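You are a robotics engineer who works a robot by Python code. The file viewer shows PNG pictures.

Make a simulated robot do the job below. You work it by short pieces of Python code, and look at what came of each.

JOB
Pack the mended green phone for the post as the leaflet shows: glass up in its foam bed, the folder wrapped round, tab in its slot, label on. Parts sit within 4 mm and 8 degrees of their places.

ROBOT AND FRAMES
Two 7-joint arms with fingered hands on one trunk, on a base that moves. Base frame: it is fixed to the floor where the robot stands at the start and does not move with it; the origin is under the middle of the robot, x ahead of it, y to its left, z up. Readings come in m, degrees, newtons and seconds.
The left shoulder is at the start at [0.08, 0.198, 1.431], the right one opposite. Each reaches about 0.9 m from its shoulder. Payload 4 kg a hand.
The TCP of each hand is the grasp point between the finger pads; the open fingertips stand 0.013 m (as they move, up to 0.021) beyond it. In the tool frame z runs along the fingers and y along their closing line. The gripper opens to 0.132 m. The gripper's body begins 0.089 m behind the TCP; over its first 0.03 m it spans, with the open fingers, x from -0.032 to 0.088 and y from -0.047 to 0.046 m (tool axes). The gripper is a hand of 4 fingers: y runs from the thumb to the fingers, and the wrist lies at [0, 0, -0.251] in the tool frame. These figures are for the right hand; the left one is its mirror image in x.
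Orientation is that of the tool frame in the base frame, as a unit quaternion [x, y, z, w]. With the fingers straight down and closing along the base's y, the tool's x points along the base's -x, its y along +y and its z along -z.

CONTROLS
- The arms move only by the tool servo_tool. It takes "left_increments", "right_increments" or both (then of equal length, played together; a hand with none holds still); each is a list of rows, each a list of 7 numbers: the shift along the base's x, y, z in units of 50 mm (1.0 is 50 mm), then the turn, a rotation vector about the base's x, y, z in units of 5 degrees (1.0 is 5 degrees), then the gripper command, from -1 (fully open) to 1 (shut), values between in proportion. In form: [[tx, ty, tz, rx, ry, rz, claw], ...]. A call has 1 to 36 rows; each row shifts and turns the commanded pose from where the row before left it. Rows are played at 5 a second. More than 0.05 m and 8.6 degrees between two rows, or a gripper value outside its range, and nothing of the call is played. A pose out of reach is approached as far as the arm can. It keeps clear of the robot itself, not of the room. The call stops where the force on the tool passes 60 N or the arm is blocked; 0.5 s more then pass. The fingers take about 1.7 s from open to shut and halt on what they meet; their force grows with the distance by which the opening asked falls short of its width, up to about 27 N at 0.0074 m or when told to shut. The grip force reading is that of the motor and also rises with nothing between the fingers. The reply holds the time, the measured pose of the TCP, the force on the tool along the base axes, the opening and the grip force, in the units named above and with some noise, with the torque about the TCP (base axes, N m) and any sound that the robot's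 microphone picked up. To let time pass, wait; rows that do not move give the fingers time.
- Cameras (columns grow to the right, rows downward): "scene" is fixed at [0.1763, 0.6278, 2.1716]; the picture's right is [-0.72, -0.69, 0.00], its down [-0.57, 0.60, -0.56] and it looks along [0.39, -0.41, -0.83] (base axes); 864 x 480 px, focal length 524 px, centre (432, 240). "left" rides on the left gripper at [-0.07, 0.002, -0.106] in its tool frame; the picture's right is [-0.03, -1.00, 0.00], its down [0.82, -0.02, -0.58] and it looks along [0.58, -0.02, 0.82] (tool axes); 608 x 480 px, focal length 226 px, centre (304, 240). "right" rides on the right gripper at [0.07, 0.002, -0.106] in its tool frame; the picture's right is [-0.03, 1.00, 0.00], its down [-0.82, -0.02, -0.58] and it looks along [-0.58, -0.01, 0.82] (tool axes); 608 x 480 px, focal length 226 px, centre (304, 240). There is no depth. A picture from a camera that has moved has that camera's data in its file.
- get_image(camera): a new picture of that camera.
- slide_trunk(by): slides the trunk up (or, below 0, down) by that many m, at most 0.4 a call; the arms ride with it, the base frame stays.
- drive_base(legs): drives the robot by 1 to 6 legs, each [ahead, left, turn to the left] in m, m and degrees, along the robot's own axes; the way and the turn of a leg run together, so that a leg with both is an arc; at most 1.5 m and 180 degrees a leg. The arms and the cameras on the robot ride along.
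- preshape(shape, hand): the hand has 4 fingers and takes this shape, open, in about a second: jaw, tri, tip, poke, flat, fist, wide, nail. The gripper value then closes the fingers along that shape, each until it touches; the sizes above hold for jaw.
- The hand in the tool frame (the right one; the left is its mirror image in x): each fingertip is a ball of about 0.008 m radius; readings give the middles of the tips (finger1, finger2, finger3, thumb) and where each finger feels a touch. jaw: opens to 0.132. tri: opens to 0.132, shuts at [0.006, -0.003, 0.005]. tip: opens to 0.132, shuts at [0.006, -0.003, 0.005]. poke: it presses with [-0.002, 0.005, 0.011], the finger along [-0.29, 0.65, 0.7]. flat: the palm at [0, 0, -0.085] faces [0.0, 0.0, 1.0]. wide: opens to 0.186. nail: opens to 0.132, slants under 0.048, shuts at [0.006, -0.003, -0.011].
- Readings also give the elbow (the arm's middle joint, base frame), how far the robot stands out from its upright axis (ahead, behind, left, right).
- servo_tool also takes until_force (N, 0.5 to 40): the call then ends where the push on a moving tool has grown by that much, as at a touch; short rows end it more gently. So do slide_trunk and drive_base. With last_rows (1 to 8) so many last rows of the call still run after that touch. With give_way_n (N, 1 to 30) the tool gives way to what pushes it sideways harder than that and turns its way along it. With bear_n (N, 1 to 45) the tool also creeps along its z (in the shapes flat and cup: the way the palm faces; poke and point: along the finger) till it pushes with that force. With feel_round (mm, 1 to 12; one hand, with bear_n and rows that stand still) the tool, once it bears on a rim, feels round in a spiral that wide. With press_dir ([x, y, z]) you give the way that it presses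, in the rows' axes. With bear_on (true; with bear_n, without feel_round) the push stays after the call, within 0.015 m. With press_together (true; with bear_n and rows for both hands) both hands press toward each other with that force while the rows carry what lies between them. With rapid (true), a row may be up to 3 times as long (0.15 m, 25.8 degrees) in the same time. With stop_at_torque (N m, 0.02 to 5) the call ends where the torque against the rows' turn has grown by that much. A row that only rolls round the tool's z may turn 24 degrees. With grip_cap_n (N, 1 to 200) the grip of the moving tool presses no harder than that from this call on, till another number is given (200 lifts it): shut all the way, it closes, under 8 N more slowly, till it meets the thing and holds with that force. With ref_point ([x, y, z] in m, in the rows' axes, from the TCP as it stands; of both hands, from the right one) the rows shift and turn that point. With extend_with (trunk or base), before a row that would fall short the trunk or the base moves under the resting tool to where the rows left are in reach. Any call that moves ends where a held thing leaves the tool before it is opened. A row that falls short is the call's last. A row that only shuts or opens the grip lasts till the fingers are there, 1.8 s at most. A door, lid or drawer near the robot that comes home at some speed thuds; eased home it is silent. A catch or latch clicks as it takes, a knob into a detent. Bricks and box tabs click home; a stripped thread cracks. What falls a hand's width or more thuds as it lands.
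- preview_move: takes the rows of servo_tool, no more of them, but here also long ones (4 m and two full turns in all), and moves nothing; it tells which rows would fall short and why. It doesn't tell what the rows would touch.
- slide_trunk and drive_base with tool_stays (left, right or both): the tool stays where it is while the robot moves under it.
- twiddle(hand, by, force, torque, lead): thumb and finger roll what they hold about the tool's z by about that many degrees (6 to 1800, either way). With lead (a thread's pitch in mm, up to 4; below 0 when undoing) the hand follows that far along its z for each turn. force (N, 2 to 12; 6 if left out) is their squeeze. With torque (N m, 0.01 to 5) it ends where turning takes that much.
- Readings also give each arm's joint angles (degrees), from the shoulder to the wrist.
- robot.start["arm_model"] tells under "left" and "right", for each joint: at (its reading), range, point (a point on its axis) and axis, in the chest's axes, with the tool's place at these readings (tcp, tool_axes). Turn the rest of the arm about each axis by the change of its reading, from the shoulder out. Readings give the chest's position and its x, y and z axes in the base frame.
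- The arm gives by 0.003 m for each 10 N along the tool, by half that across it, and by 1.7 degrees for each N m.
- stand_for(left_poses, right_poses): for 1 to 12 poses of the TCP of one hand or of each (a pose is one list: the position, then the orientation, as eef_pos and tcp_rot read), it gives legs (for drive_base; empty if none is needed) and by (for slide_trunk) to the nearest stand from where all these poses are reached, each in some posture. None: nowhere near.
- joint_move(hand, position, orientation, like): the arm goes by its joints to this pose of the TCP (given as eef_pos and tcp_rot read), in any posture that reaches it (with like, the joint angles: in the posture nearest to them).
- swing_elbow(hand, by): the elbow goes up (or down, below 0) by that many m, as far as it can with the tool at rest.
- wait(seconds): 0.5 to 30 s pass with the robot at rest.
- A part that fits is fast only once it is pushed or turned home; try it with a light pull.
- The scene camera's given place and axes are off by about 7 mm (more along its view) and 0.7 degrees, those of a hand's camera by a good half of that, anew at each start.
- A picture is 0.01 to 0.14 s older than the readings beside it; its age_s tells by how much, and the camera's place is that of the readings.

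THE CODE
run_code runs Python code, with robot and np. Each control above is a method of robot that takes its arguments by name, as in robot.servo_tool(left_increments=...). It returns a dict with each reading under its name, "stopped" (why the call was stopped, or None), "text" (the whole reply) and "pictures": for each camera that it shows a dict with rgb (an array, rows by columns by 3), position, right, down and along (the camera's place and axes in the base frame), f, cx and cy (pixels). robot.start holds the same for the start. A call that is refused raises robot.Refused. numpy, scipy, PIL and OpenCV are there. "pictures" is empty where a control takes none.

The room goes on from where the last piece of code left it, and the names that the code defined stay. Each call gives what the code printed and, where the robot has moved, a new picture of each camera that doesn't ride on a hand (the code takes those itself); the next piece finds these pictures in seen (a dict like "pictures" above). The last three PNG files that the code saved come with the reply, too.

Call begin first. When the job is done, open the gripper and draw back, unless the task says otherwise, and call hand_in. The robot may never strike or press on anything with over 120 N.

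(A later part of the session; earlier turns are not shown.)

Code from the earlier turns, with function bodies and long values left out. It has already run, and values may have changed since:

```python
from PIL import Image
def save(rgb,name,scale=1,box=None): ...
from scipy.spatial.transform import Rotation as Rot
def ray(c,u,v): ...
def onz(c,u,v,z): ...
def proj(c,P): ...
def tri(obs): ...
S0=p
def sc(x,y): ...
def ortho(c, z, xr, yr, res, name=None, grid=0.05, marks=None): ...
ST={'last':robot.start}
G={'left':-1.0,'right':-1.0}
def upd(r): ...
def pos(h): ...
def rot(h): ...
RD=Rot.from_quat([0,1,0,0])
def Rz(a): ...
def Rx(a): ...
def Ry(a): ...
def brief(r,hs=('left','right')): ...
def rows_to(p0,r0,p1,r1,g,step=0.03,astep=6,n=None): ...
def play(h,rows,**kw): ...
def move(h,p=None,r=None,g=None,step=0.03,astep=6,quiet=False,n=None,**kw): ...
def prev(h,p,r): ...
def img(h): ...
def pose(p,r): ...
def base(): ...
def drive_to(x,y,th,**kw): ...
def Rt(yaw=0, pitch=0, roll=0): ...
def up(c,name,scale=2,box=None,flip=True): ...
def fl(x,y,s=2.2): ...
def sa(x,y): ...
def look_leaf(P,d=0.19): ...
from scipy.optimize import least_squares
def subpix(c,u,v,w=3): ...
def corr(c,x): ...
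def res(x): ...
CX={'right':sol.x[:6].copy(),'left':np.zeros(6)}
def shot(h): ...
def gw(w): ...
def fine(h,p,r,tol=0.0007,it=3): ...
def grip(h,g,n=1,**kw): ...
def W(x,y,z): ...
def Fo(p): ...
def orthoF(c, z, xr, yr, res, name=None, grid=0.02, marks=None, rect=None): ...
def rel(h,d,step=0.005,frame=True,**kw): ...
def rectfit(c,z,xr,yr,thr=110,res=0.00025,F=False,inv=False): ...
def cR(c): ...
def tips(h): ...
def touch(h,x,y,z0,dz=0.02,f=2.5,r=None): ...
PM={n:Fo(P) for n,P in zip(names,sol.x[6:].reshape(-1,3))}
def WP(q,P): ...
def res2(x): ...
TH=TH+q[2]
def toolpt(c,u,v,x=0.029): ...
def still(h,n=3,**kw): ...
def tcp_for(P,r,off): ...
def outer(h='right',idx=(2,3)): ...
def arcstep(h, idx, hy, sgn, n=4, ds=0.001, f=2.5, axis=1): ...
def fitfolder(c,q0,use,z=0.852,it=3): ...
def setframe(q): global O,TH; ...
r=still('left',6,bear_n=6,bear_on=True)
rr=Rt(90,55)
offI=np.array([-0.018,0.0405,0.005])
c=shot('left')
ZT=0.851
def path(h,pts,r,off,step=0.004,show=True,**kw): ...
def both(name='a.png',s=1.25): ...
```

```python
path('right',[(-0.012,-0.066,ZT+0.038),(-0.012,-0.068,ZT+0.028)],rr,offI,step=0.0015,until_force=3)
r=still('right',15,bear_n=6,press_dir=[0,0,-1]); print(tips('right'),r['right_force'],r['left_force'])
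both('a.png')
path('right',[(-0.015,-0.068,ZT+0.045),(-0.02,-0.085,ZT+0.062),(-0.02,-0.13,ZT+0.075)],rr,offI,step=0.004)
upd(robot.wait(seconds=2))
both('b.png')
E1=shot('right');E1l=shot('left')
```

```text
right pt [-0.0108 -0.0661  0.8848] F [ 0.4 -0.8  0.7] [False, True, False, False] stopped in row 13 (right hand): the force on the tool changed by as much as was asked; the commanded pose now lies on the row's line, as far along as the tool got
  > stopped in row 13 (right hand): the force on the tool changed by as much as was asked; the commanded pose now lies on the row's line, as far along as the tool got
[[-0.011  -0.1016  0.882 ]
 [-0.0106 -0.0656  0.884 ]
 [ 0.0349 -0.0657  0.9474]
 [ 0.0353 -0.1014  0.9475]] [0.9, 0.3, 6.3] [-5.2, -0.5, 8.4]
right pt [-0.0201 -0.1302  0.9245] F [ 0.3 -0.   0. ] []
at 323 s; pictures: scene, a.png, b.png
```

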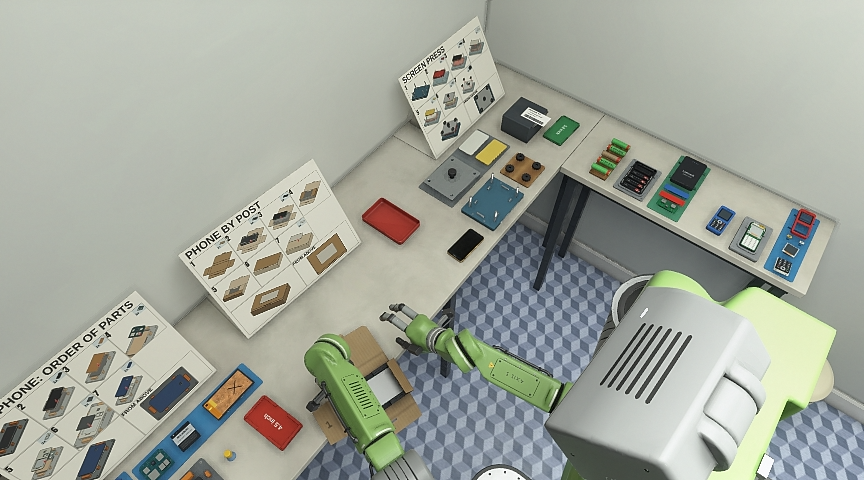

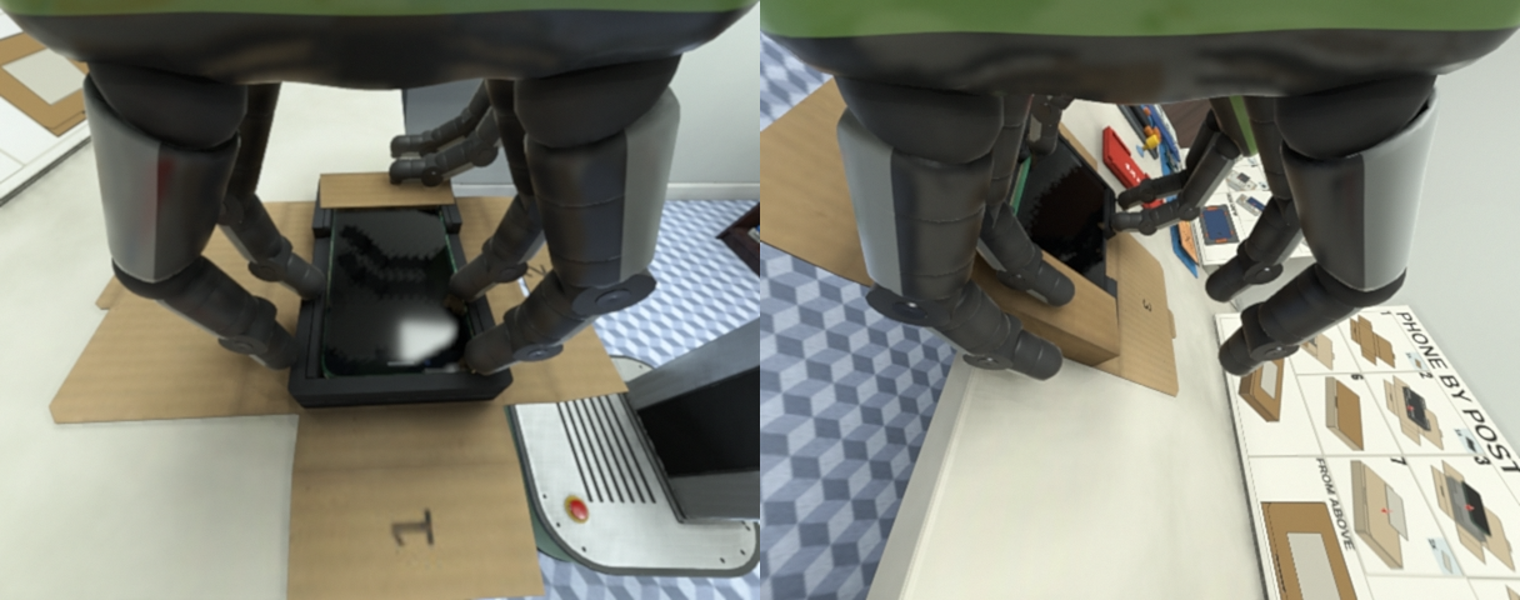

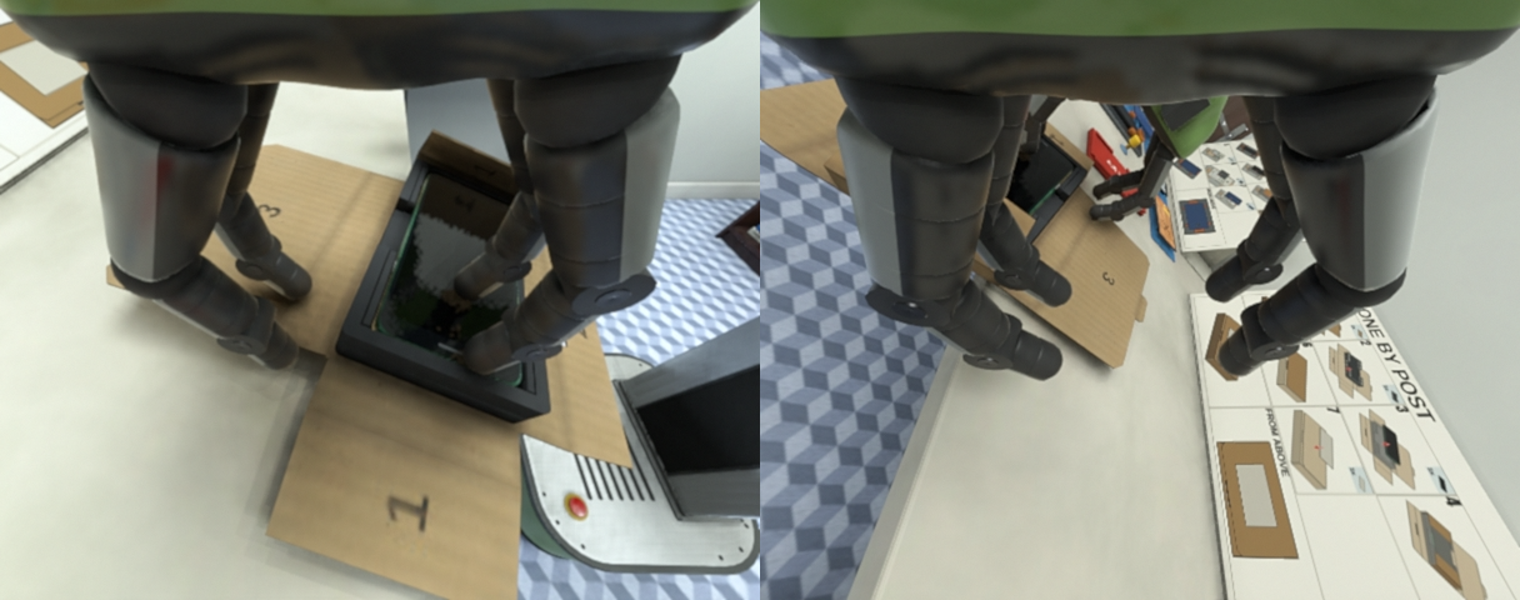

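```python
r=ST['last']; brief(r); print(tips('left')); print(r.get('left_touch')); print(tips('right'))
up(E1l,'a.png',2.2); up(E1,'b.png',2.2)
save(seen['scene']['rgb'],'c.png',6,(290,300,450,470))
```

```text
left [0.616  0.4809 0.8821] rpy [ 0.1 -0.1 94.9] F [-0.3, 0.6, 5.0] w 0.0695 gf 0.1
right [0.6312 0.2804 0.9601] rpy [-55.1   0.1  95. ] F [0.2, 0.6, 0.3] w 0.0647 gf 0.0
[[-0.0398  0.0706  0.8773]
 [-0.041   0.035   0.8765]
 [ 0.0448  0.0342  0.8778]
 [ 0.0457  0.0706  0.8767]]
[[-0.0185, 0.0435, 0.0152], None, [0.0145, -0.0437, 0.0138], None]
[[-0.0193 -0.167   0.9243]
 [-0.0203 -0.1303  0.923 ]
 [ 0.0264 -0.1309  0.9897]
 [ 0.0268 -0.1666  0.9899]]
at 323 s; pictures: a.png, b.png, c.png
```

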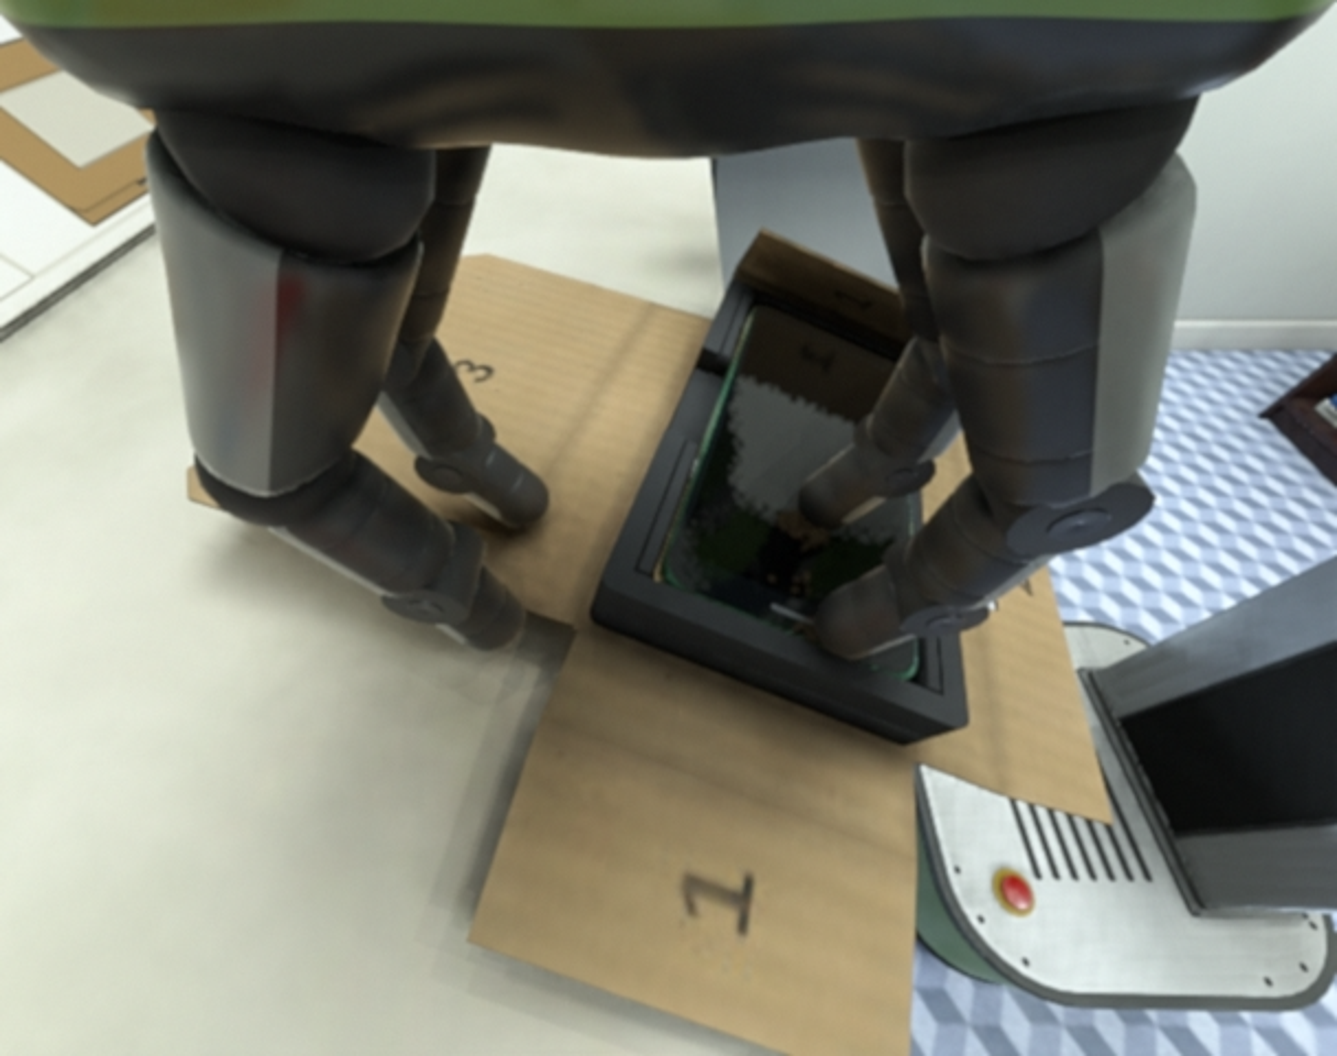

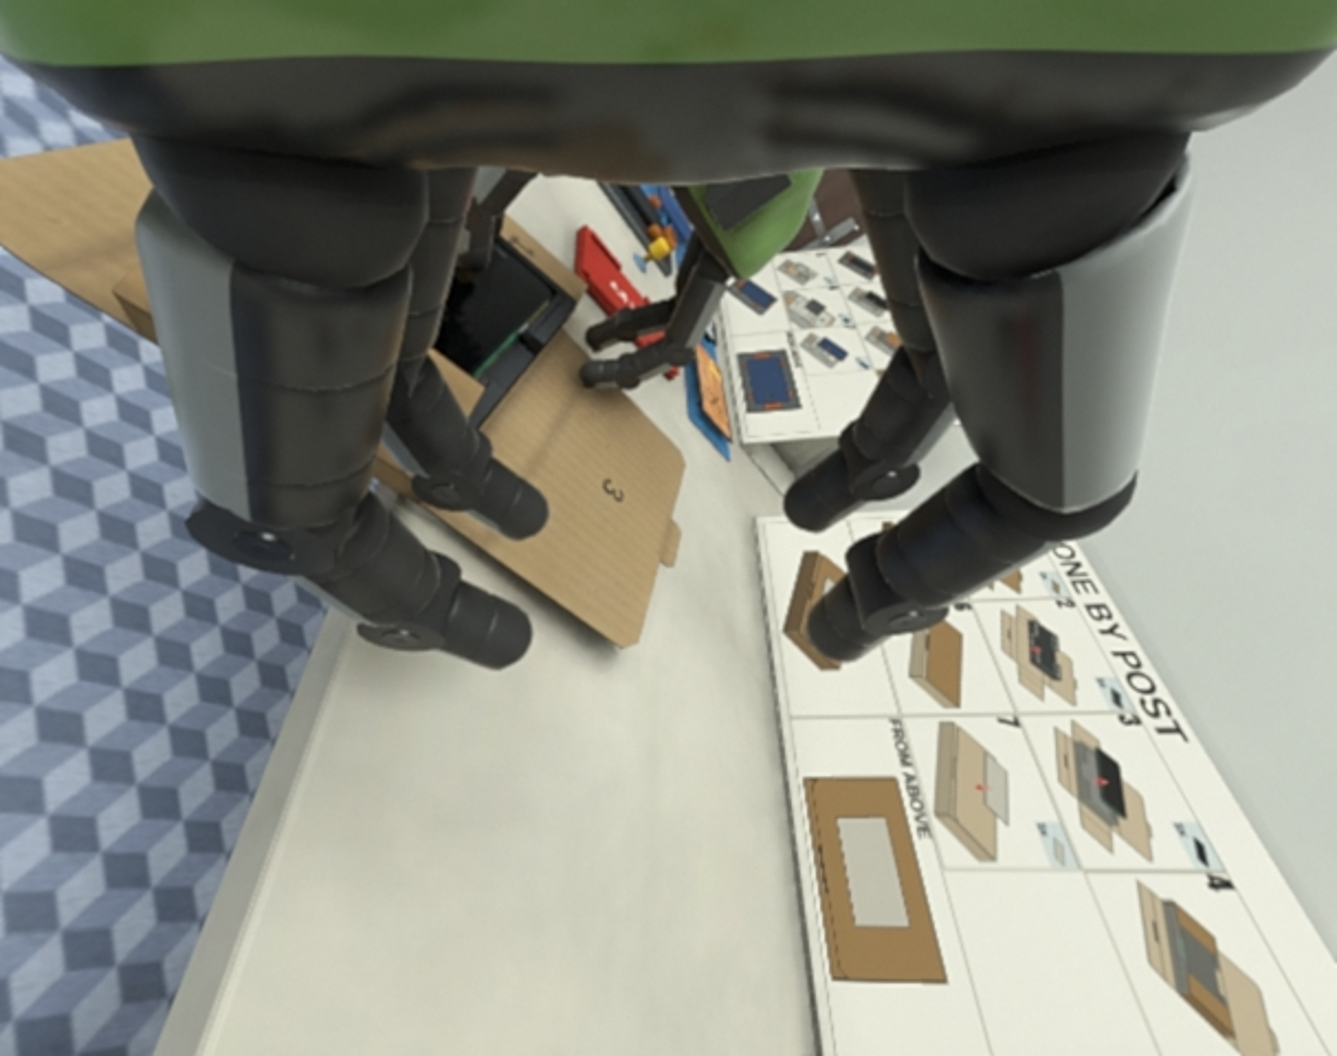

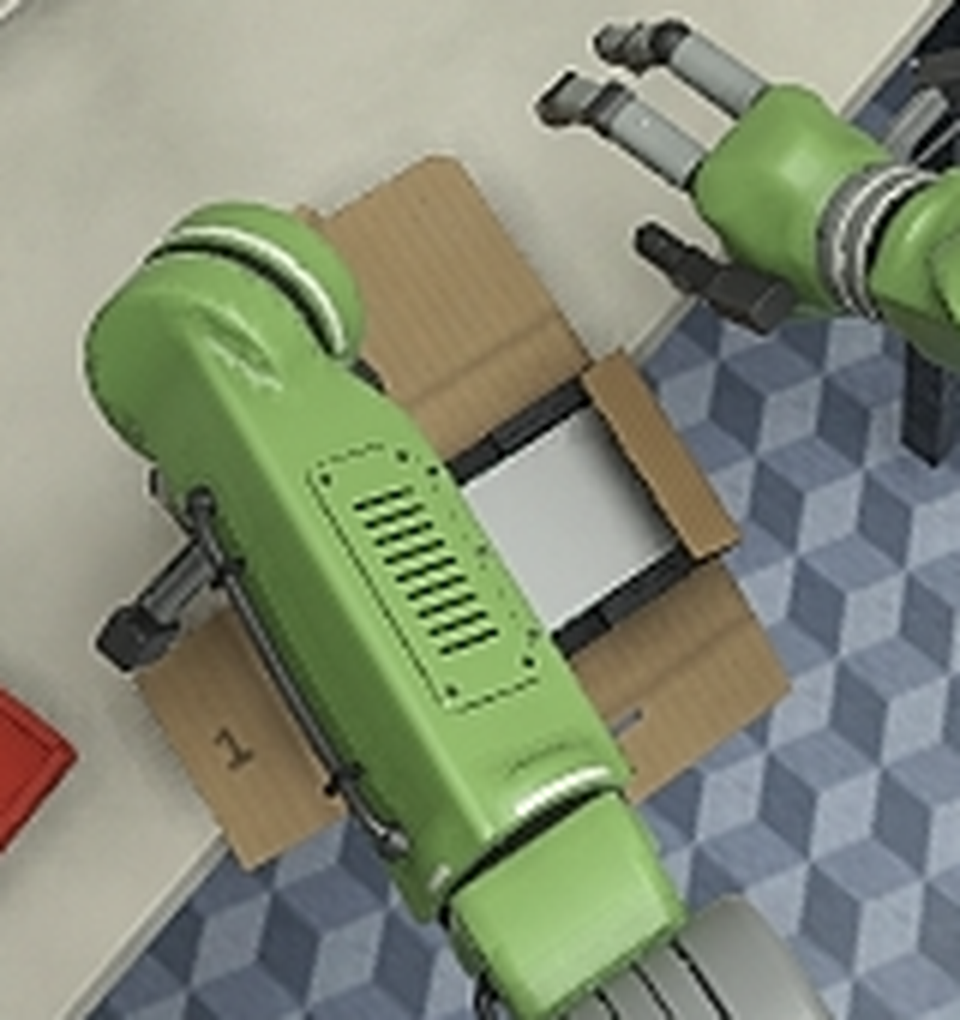

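```python
SC=seen['scene']
def lidpt(x,y,a1,a2):
    p=np.array([0.049,y,0.0]); d1=np.array([np.cos(np.radians(a1)),0,np.sin(np.radians(a1))]); d2=np.array([np.cos(np.radians(a1+a2)),0,np.sin(np.radians(a1+a2))])
    return p+d1*0.029+d2*(x-0.078)
def sc6(x,y): return (290+x/6,300+y/6)
# scene camera correction from known start points
sobs=[((0.7195,0.2954,0.852),sc(638,586)),((0.6306,0.2892,0.852),sc(711,642)),((0.5588,0.3525,0.852),sc(717,747)),((0.5482,0.5099,0.852),sc(589,892)),((0.611,0.582,0.852),sc(470,902)),((0.6999,0.5901,0.852),sc(397,832)),((0.7883,0.4477,0.852),sc(460,649)),((0.8009,0.1568,0.86),sc(686,435))]
ss=least_squares(lambda x:np.r_[np.concatenate([proj(corr(S0,x),P)-uv for P,uv in sobs]),x[:3]/0.007*0.5,x[3:]/0.012*0.5],np.zeros(6)); CX['scene']=ss.x; print(ss.fun.round(1))
SCc=corr(SC,CX['scene'])
obs=[(E1l,fl(575,627),('b',0.049,0.0835,0)),(E1l,fl(917,764),('b',-0.049,0.0835,0)),(E1l,fl(469,939),('b',0.0447,0.147,0)),(E1l,fl(1112,823),('b',-0.1115,0.0792,0)),
(E1l,fl(490,255),('l',0.162,-0.0835)),(E1l,fl(474,369),('l',0.1236,0)),
(SCc,sc6(790,688),('b',-0.1115,-0.0792,0)),(SCc,sc6(245,868),('b',-0.0445,0.147,0)),(SCc,sc6(130,677),('b',0.0447,0.147,0)),(SCc,sc6(452,157),('l',0.162,-0.0835)),
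(E1,fl(612,491),('l',0.1236,0)),(E1,fl(622,648),('l',0.162,-0.0835)),(E1,fl(684,462),('l',0.170,0.076))]
def T(x,p): return x[:3]+Rot.from_euler('xyz',x[3:6],degrees=True).apply(p)
def mp(x,m): return T(x,lidpt(m[1],m[2],x[6],x[7]) if m[0]=='l' else np.array(m[1:]))
f=lambda x:np.r_[np.concatenate([proj(c,W(*mp(x,m)))-np.array(uv) for c,uv,m in obs]),x[6:]*0.05]
s3=least_squares(f,[-0.04,0,0.852,0,-10,-20,0,0]); X=s3.x; print(X,s3.fun.round(1))
for n,p in dict(C=(0,0,0),COM=(0,0,0.014),LF=(0.049,0.0835,0),RF=(0.049,-0.0835,0),LN=(-0.049,0.0835,0),RN=(-0.049,-0.0835,0),FL=(-0.1115,0.079,0),FR=(-0.1115,-0.079,0),lF=(0.0447,0.147,0),lN=(-0.0447,0.147,0)).items(): print(n,T(X,p))
for n,p in dict(wallR=(0.078,-0.0835),wallL=(0.078,0.0835),tipR=(0.17,-0.0835),tipL=(0.17,0.0835)).items(): print(n,T(X,lidpt(*p,X[6],X[7])))
Rb=Rot.from_euler('xyz',X[3:6],degrees=True)
print('left tips in packet frame',Rb.inv().apply(tips('left')-X[:3]))
print('normal',Rb.apply([0,0,1]))
for nm,(x,y),m in [('foamLF',(592,606),0),('foamLN',(966,724),0),('foamRF',(735,283),0)]:
    o,d=ray(E1l,*fl(x,y)); o=Rb.inv().apply(Fo(o)-X[:3]); d=Rb.inv().apply(Rz(-TH).apply(d)); print(nm,o+d*(0.022-o[2])/d[2])
```

```text
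[ 0.2 -0.3  0.   0.4 -0.2 -0.  -0.3 -0.3  0.2  0.  -0.5  0.6  0.5  0.1  0.  -0.5 -0.1  0.  -0.5  0.1  0.1  0.1]
[ -0.0406   0.0015   0.8485   4.7264 -15.1337 -16.2088  -5.215   -3.7239] [-1.1 -0.5  0.8  1.3  1.1  0.1 -0.2 -0.1  0.9  0.4  0.1 -0.6  0.5  0.3  0.6  0.2  1.1 -0.1  1.4  0.8  0.3  1.9  0.7  0.5 -0.1  0.1 -0.3 -0.2]
C [-0.0406  0.0015  0.8485]
COM [-0.0444  0.0014  0.862 ]
LF [0.0264 0.0687 0.868 ]
RF [-0.0166 -0.0921  0.8547]
LN [-0.0645  0.0951  0.8424]
RN [-0.1075 -0.0657  0.8291]
FL [-0.1236  0.1077  0.8257]
FR [-0.1643 -0.0445  0.8131]
lF [0.0387 0.131  0.8719]
lN [-0.0441  0.1551  0.8486]
wallR [ 0.0109 -0.0998  0.8597]
wallL [0.0539 0.061  0.873 ]
tipR [ 0.099  -0.1242  0.8697]
tipL [0.142  0.0366 0.883 ]
left tips in packet frame [[-0.0104  0.069   0.027 ]
 [-0.0021  0.0343  0.0268]
 [ 0.078   0.0557  0.0047]
 [ 0.0687  0.0909  0.0031]]
normal [-0.2728 -0.0065  0.962 ]
foamLF [0.0471 0.0871 0.022 ]
foamLN [-0.0465  0.0797  0.022 ]
foamRF [ 0.0459 -0.0773  0.022 ]
at 323 s; pictures: none, as the robot has not moved
```

```python
tg=T(X,lidpt(-0.0,-0.028,X[6],0)); tg=T(X,[0.0625,-0.026,-0.001]); print(tg)
rr2=Rz(TH-16)*Ry(-3)*Rz(90)*RD; offN=np.array([0,0.074,0.005])
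move('right',W(0.03,-0.19,0.98),rr,step=0.012)
move('right',W(0.09,-0.17,0.97),rr2,g=-1,step=0.012,astep=5)
move('right',tcp_for(W(tg[0],tg[1],0.925),rr2,offN),rr2,step=0.012)
print(tips('right')); brief(ST['last']); print(tips('left'))
both('a.png')
```

```text
[ 0.011  -0.0403  0.8618]
right [0.666  0.242  0.9799] rpy [-54.9   0.2  95.1] F [-0.8, -0.6, -1.0] w 0.0647 gf 0.0
  > right joints allow a turn about the tool's z of: [180.0, -150.0]
right [0.7222 0.2664 0.971 ] rpy [-3.1 -0.1 79.2] F [0.1, 0.7, -0.1] w 0.1316 gf 0.2
  > right joints allow a turn about the tool's z of: [190.0, -160.0]
right [0.7059 0.3757 0.9333] rpy [-3. -0. 79.] F [-0.1, 0.2, 0.5] w 0.1316 gf 0.0
  > right joints allow a turn about the tool's z of: [180.0, -170.0]
[[ 0.0074 -0.0572  0.9238]
 [ 0.0174 -0.0222  0.9236]
 [ 0.1589 -0.0642  0.9323]
 [ 0.1486 -0.0975  0.9322]]
left [0.616  0.4806 0.8832] rpy [ 0.4 -0.1 95.1] F [-0.8, -1.1, 7.3] w 0.0698 gf 0.0
right [0.7059 0.3757 0.9333] rpy [-3. -0. 79.] F [-0.1, 0.2, 0.5] w 0.1316 gf 0.0
  > right joints allow a turn about the tool's z of: [180.0, -170.0]
[[-0.0406  0.0704  0.8787]
 [-0.0409  0.0336  0.8785]
 [ 0.0448  0.034   0.8787]
 [ 0.0456  0.0704  0.8775]]
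at 331 s; pictures: scene, a.png
```

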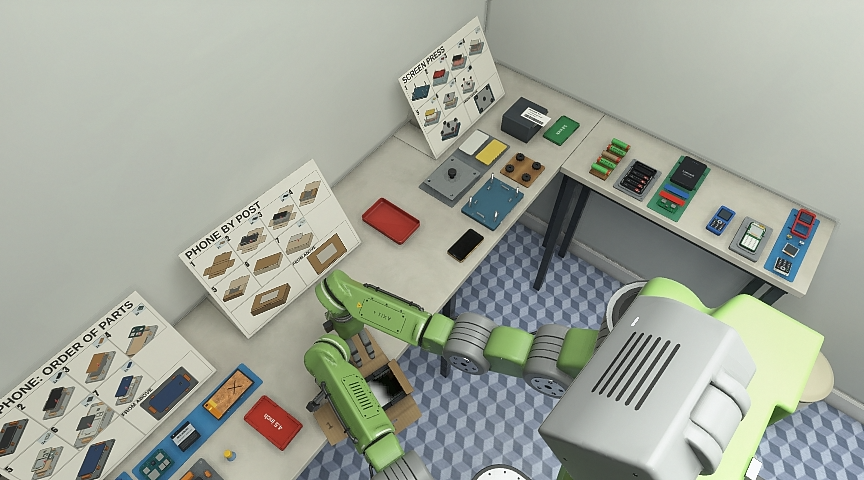

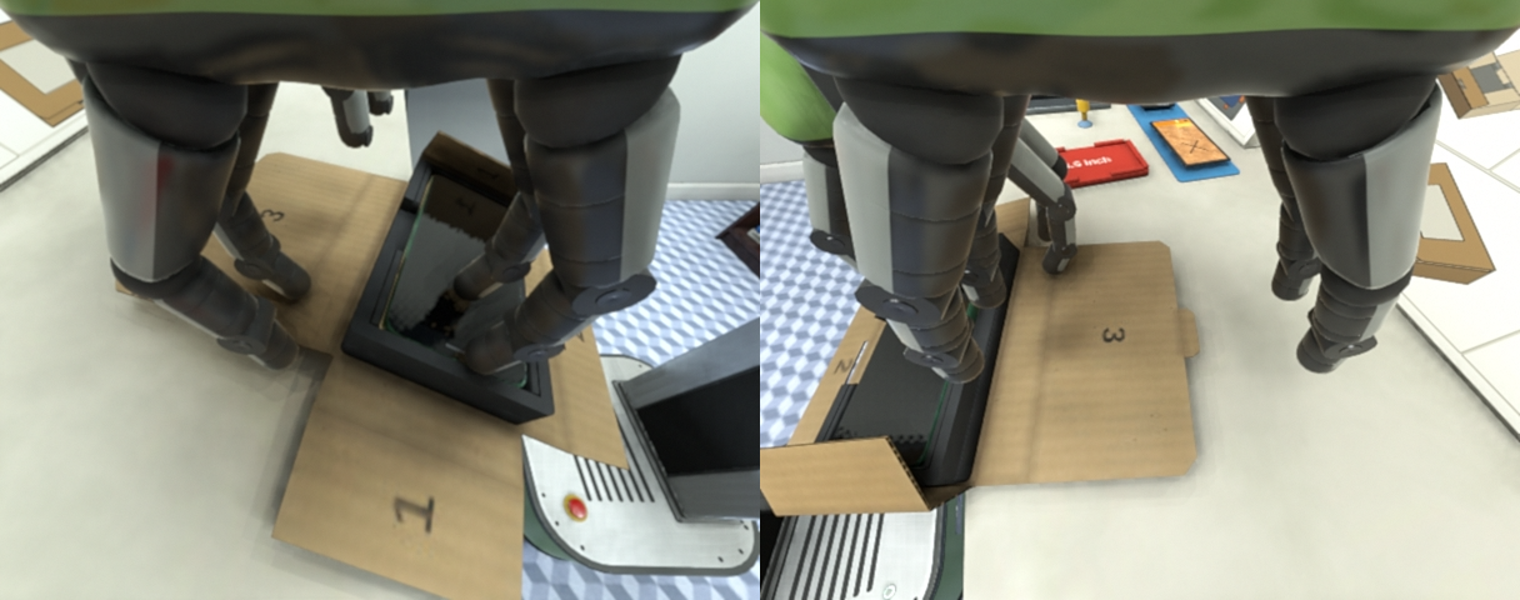

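```python
path('right',[(tg[0],tg[1],0.88)],rr2,offN,step=0.005,until_force=2.5)
path('right',[(tg[0],tg[1],0.858)],rr2,offN,step=0.0015,until_force=2.5)
r=ST['last']; print(tips('right'),r.get('right_touch'),r['left_force'])
both('a.png')
```

```text
right pt [ 0.0102 -0.039   0.8808] F [0.4 0.1 0.8] [] 
right pt [ 0.0108 -0.0406  0.867 ] F [ 0.6 -0.9  0.7] [False, True, False, False] stopped in row 12 (right hand): the force on the tool changed by as much as was asked; the commanded pose now lies on the row's line, as far along as the tool got
  > stopped in row 12 (right hand): the force on the tool changed by as much as was asked; the commanded pose now lies on the row's line, as far along as the tool got
[[ 0.0067 -0.0579  0.8665]
 [ 0.0153 -0.023   0.8675]
 [ 0.1583 -0.0633  0.8743]
 [ 0.1484 -0.0968  0.8741]] [None, [-0.0191, 0.0742, 0.0117], None, None] [-0.2, -0.3, 5.8]
at 336 s; pictures: scene, a.png
```

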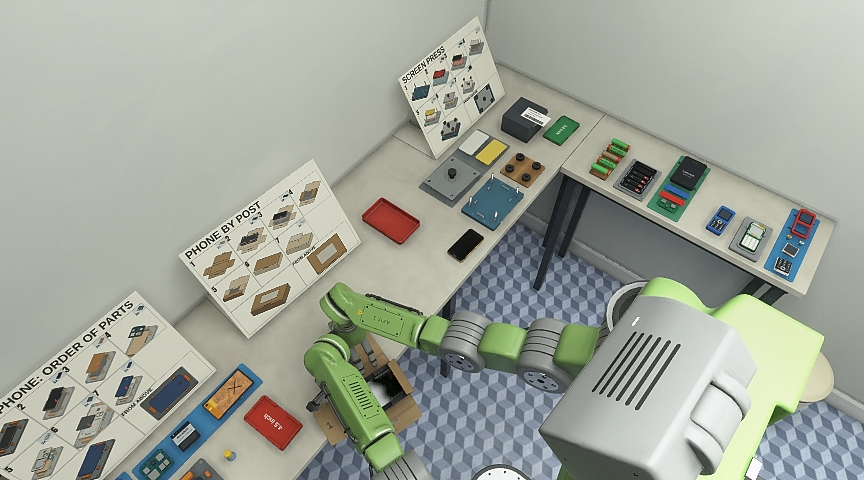

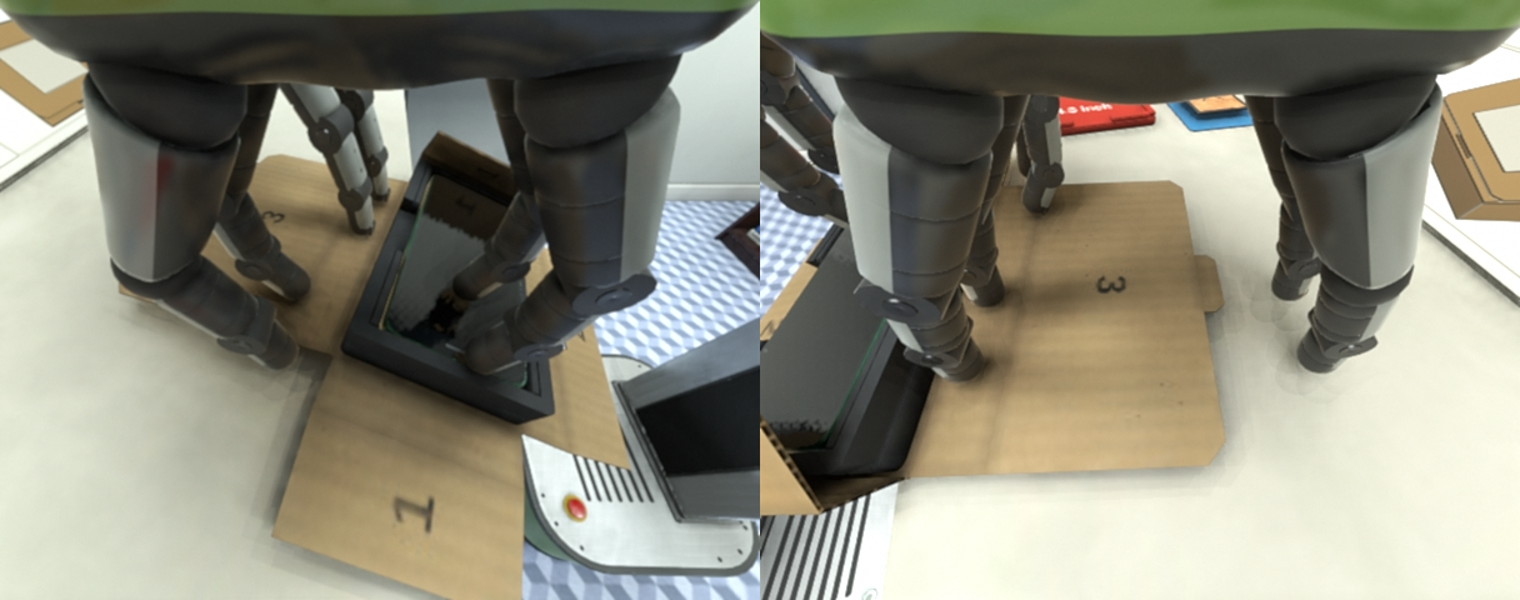

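```python
for f_ in (5,9):
    r=still('right',8,bear_n=f_,bear_on=True,press_dir=[0,0,-1]); print(tips('right')[:2],r['right_force'],r['left_force'],tips('left')[:,2],[t is not None for t in (r.get('left_touch') or [])])
both('a.png')
```

```text
[[ 0.0069 -0.059   0.8633]
 [ 0.0155 -0.0241  0.8645]] [-0.1, -1.4, 4.5] [-0.3, 0.8, 7.1] [0.8786 0.8787 0.8798 0.8786] [True, True, False, False]
[[ 0.0088 -0.0582  0.859 ]
 [ 0.0175 -0.0234  0.8602]] [1.4, 1.0, 7.2] [1.9, 0.9, 6.8] [0.8799 0.8798 0.8798 0.8786] [True, True, False, False]
at 340 s; pictures: scene, a.png
```

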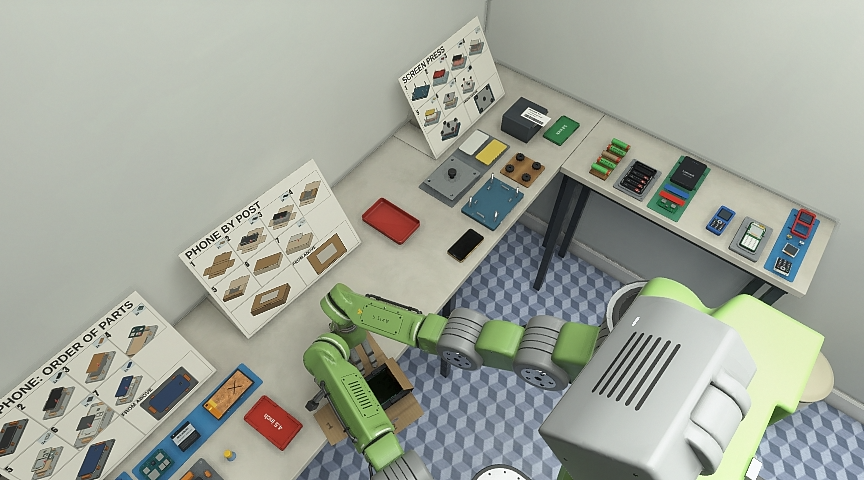

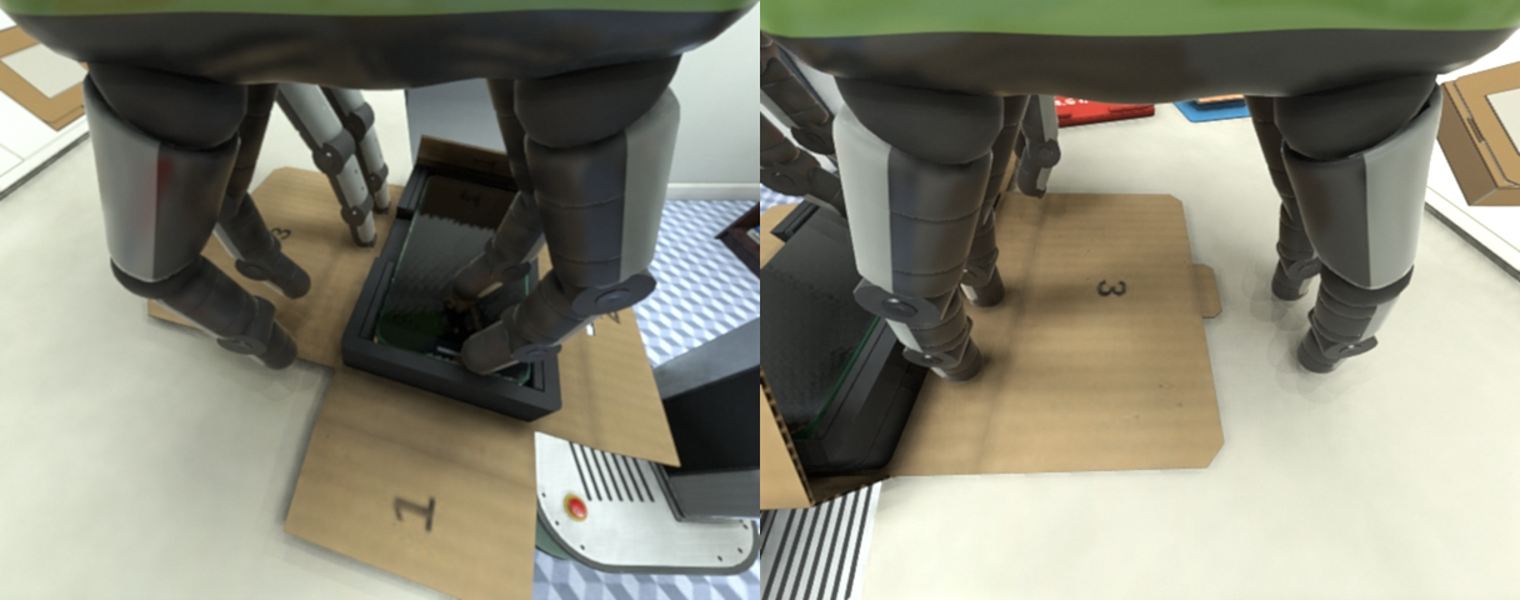

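```python
rel('left',[0,0,0.006],step=0.001); print(tips('right')[:2],ST['last']['right_force'])
rel('left',[0,0,0.04],step=0.006); print(tips('right')[:2],ST['last']['right_force'])
both('a.png')
rel('right',[0.025,0,0],step=0.0015,bear_n=9,bear_on=True,press_dir=[0,0,-1]); print(tips('right')[:2])
both('b.png')
```

```text
left Fo [0.003  0.0523 0.8905] F [0.0, 0.2, 0.5] 
[[ 0.0056 -0.0569  0.8575]
 [ 0.0162 -0.0221  0.8575]] [1.6, -0.3, 8.4]
left Fo [0.0019 0.0526 0.9309] F [0.3, 0.7, -0.3] 
[[ 0.0062 -0.0569  0.8582]
 [ 0.0157 -0.0219  0.8582]] [0.3, -0.8, 10.3]
right Fo [ 0.0959 -0.0597  0.8649] F [-2.9, -0.3, 10.9] 
  > right hand out of reach, approached as far as the arm can: row 12 (row 12: the arm is stretched; short by 0.001 m and 0.0 degrees)
[[ 0.0213 -0.0575  0.8568]
 [ 0.0305 -0.0228  0.8564]]
at 347 s; pictures: scene, a.png, b.png
```

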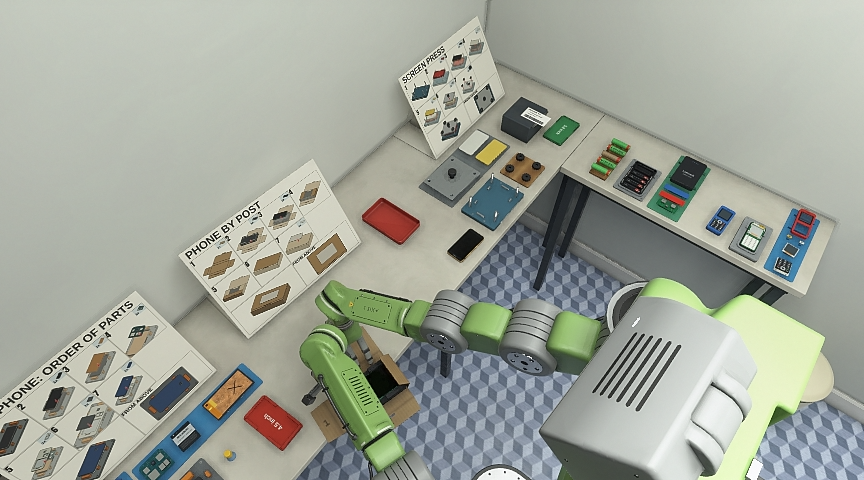

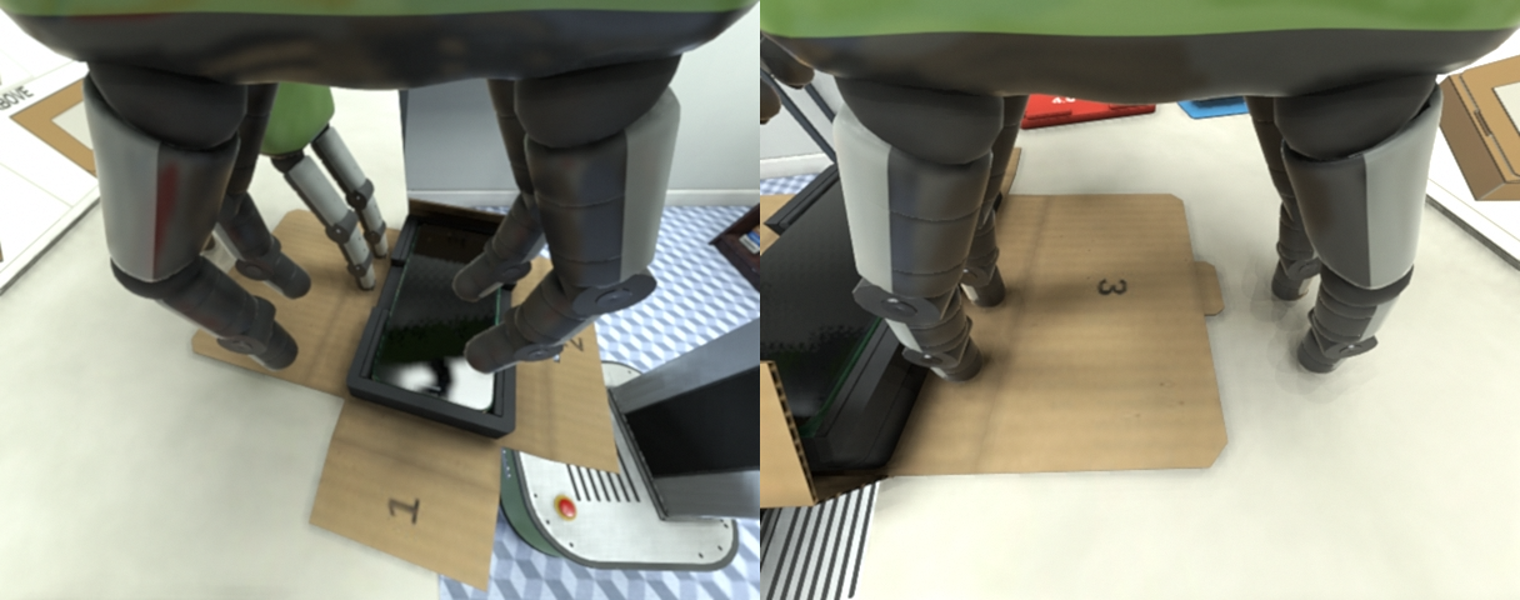

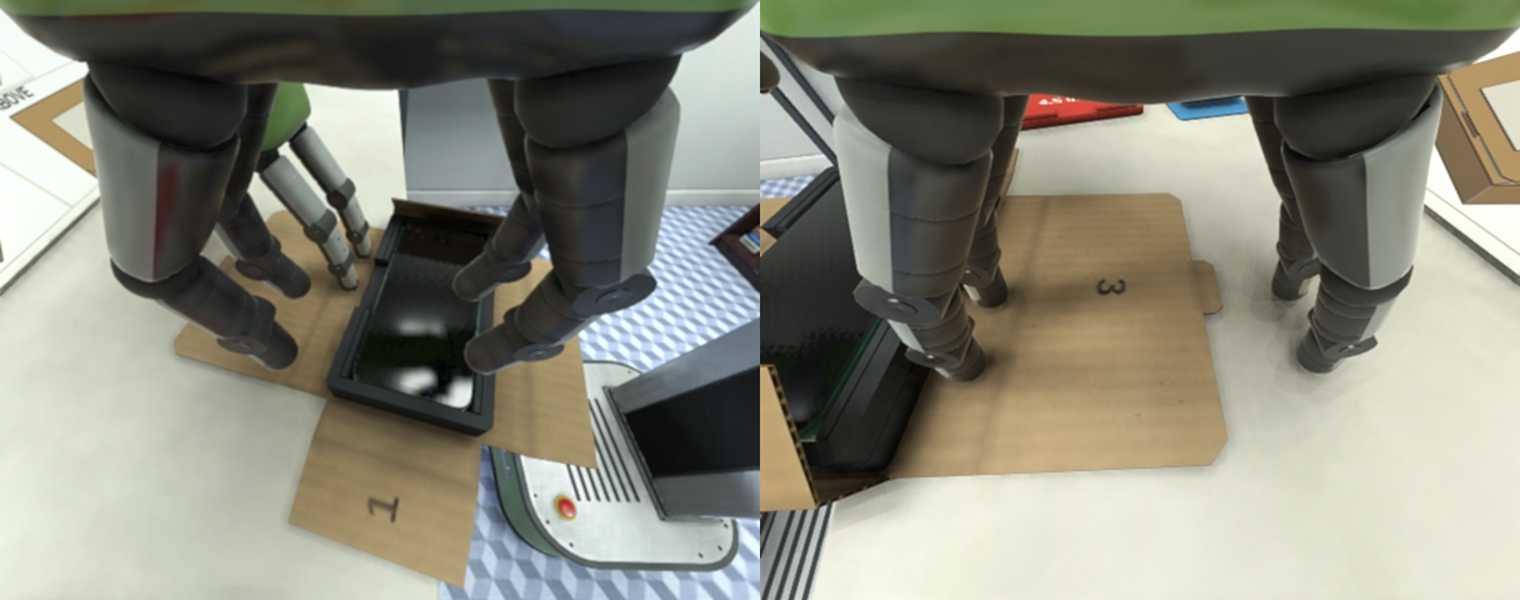

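```python
c=shot('left')
def fitpts(c,pts,q0,s=1.25):
    f=lambda q:np.concatenate([proj(c,WP(q,PM[n]))-np.array([608-x/s,480-y/s]) for n,(x,y) in pts.items()])
    r=least_squares(f,q0); return r.x,np.abs(r.fun).max()
q,e=fitpts(c,dict(LF=(326,396),lF=(290,521),lN=(463,587),LN=(482,446),FL=(597,467)),[-0.025,0,-15]); print(q,e)
def Pk(q,x,y,z): return Fo(WP(q,[x,y,z]))
print(Pk(q,0.064,0.05,0))
rl=Rz(TH+q[2])*Ry(4)*Rz(90)*RD; offF=np.array([0,-0.074,0.005])
tg=Pk(q,0.065,0.052,0)
G['left']=-1; still('left',2)
move('left',tcp_for(W(tg[0],tg[1],0.925),rl,offF),rl,step=0.01,astep=4)
print(tips('left'),tips('right')[:2],ST['last']['right_force'])
both('a.png')
```

```text
[ -0.0325   0.002  -14.9704] 1.9092344709299311
[0.0422 0.0338 0.    ]
left [0.5872 0.4809 0.9337] rpy [ 4.1  0.2 80.1] F [0.2, 0.5, 0.3] w 0.131 gf 0.1
  > left joints allow a turn about the tool's z of: [140.0, -220.0]
[[-0.0928  0.0914  0.9332]
 [-0.1027  0.0573  0.933 ]
 [ 0.0387  0.0188  0.9234]
 [ 0.0482  0.0535  0.9231]] [[ 0.0224 -0.059   0.8569]
 [ 0.0318 -0.0241  0.8574]] [0.3, -0.5, 8.8]
at 350 s; pictures: scene, a.png
```

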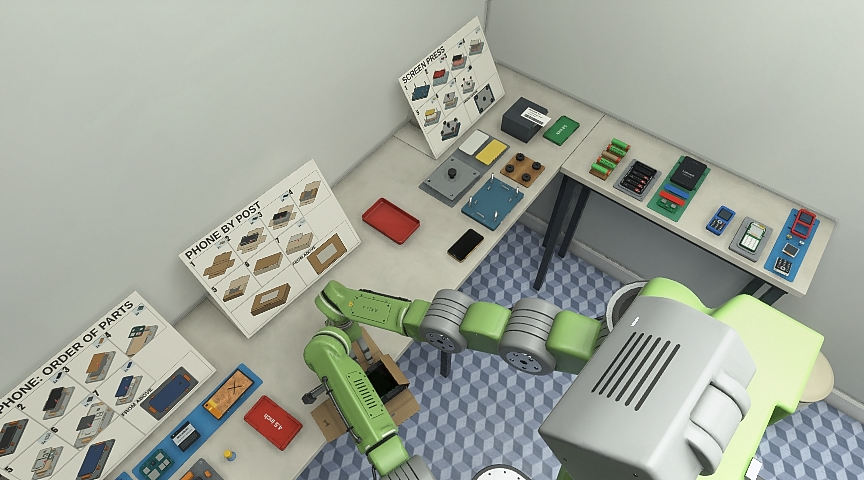

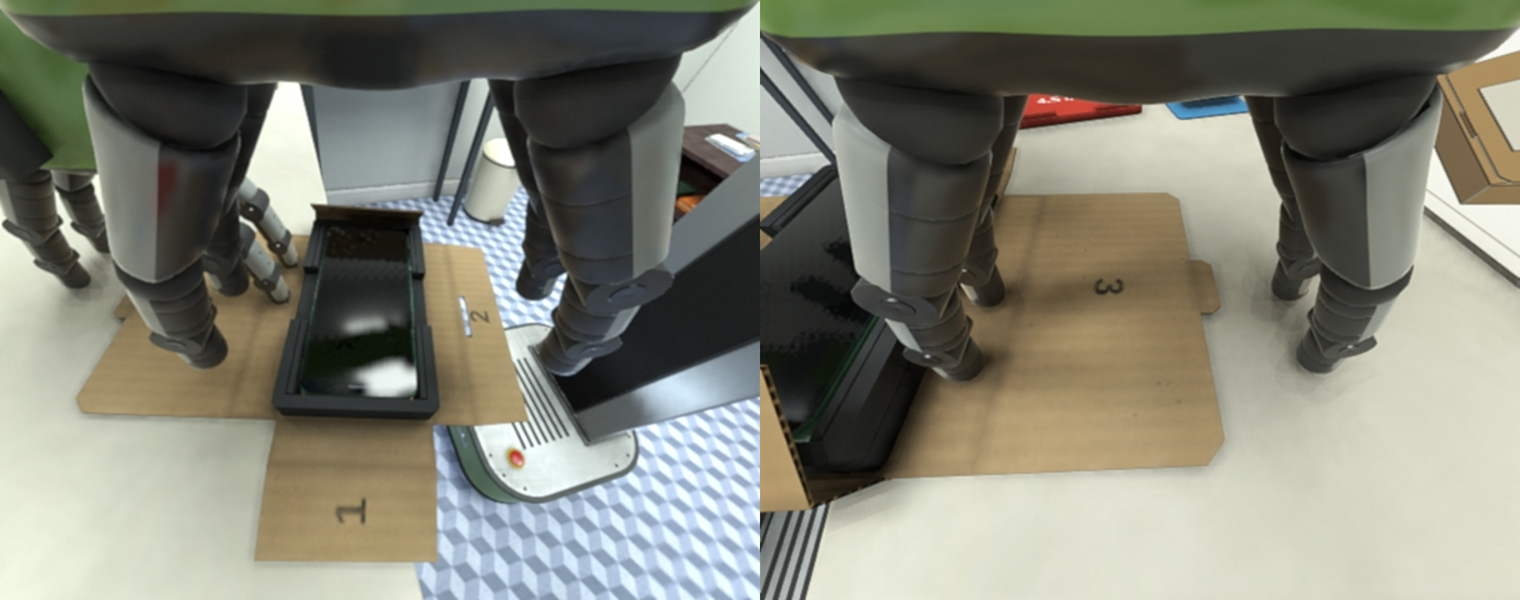

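```python
path('left',[(tg[0],tg[1],0.868)],rl,offF,step=0.006,until_force=2.5)
path('left',[(tg[0],tg[1],0.852)],rl,offF,step=0.0012,until_force=2.5)
r=still('left',6,bear_n=9,bear_on=True,press_dir=[0,0,-1]); print(tips('left'),r['left_force'],r.get('left_touch'))
ok=r['left_force'][2]>6 and tips('left')[2:,2].max()<0.861
if ok:
    rel('right',[-0.002,0,0.006],step=0.001)
    rel('right',[0,-0.02,0.05],step=0.008)
    print(tips('left'),ST['last']['left_force'])
    rel('left',[0.045,0,0],step=0.0015,bear_n=9,bear_on=True,press_dir=[0,0,-1]); print(tips('left'))
both('a.png')
```

```text
left pt [0.0426 0.0342 0.8695] F [-0.4 -0.4 -0.6] [] 
left pt [0.0441 0.0355 0.8594] F [-0.5 -0.2  2.1] [False, False, True, True] stopped in row 12 (left hand): the force on the tool changed by as much as was asked; the commanded pose now lies on the row's line, as far along as the tool got
  > stopped in row 12 (left hand): the force on the tool changed by as much as was asked; the commanded pose now lies on the row's line, as far along as the tool got
[[-0.0938  0.0901  0.864 ]
 [-0.1034  0.0559  0.8635]
 [ 0.0384  0.0184  0.8578]
 [ 0.0493  0.0525  0.8579]] [-3.1, 0.9, 7.6] [None, None, [0.0185, -0.0745, 0.012], [-0.0183, -0.0777, 0.012]]
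right Fo [ 0.096  -0.0617  0.8675] F [1.3, 0.4, 0.3] 
right Fo [ 0.0942 -0.081   0.9178] F [0.4, 0.6, -0.8] 
[[-0.0913  0.0906  0.864 ]
 [-0.1007  0.0564  0.8637]
 [ 0.0423  0.0194  0.8575]
 [ 0.0517  0.0536  0.8588]] [-2.5, 1.2, 10.3]
left Fo [0.0195 0.0528 0.866 ] F [-4.0, -0.6, 8.5] 
[[-0.047   0.0891  0.8638]
 [-0.0567  0.055   0.8635]
 [ 0.0848  0.0161  0.857 ]
 [ 0.0957  0.0509  0.8582]]
at 368 s; pictures: scene, a.png
```

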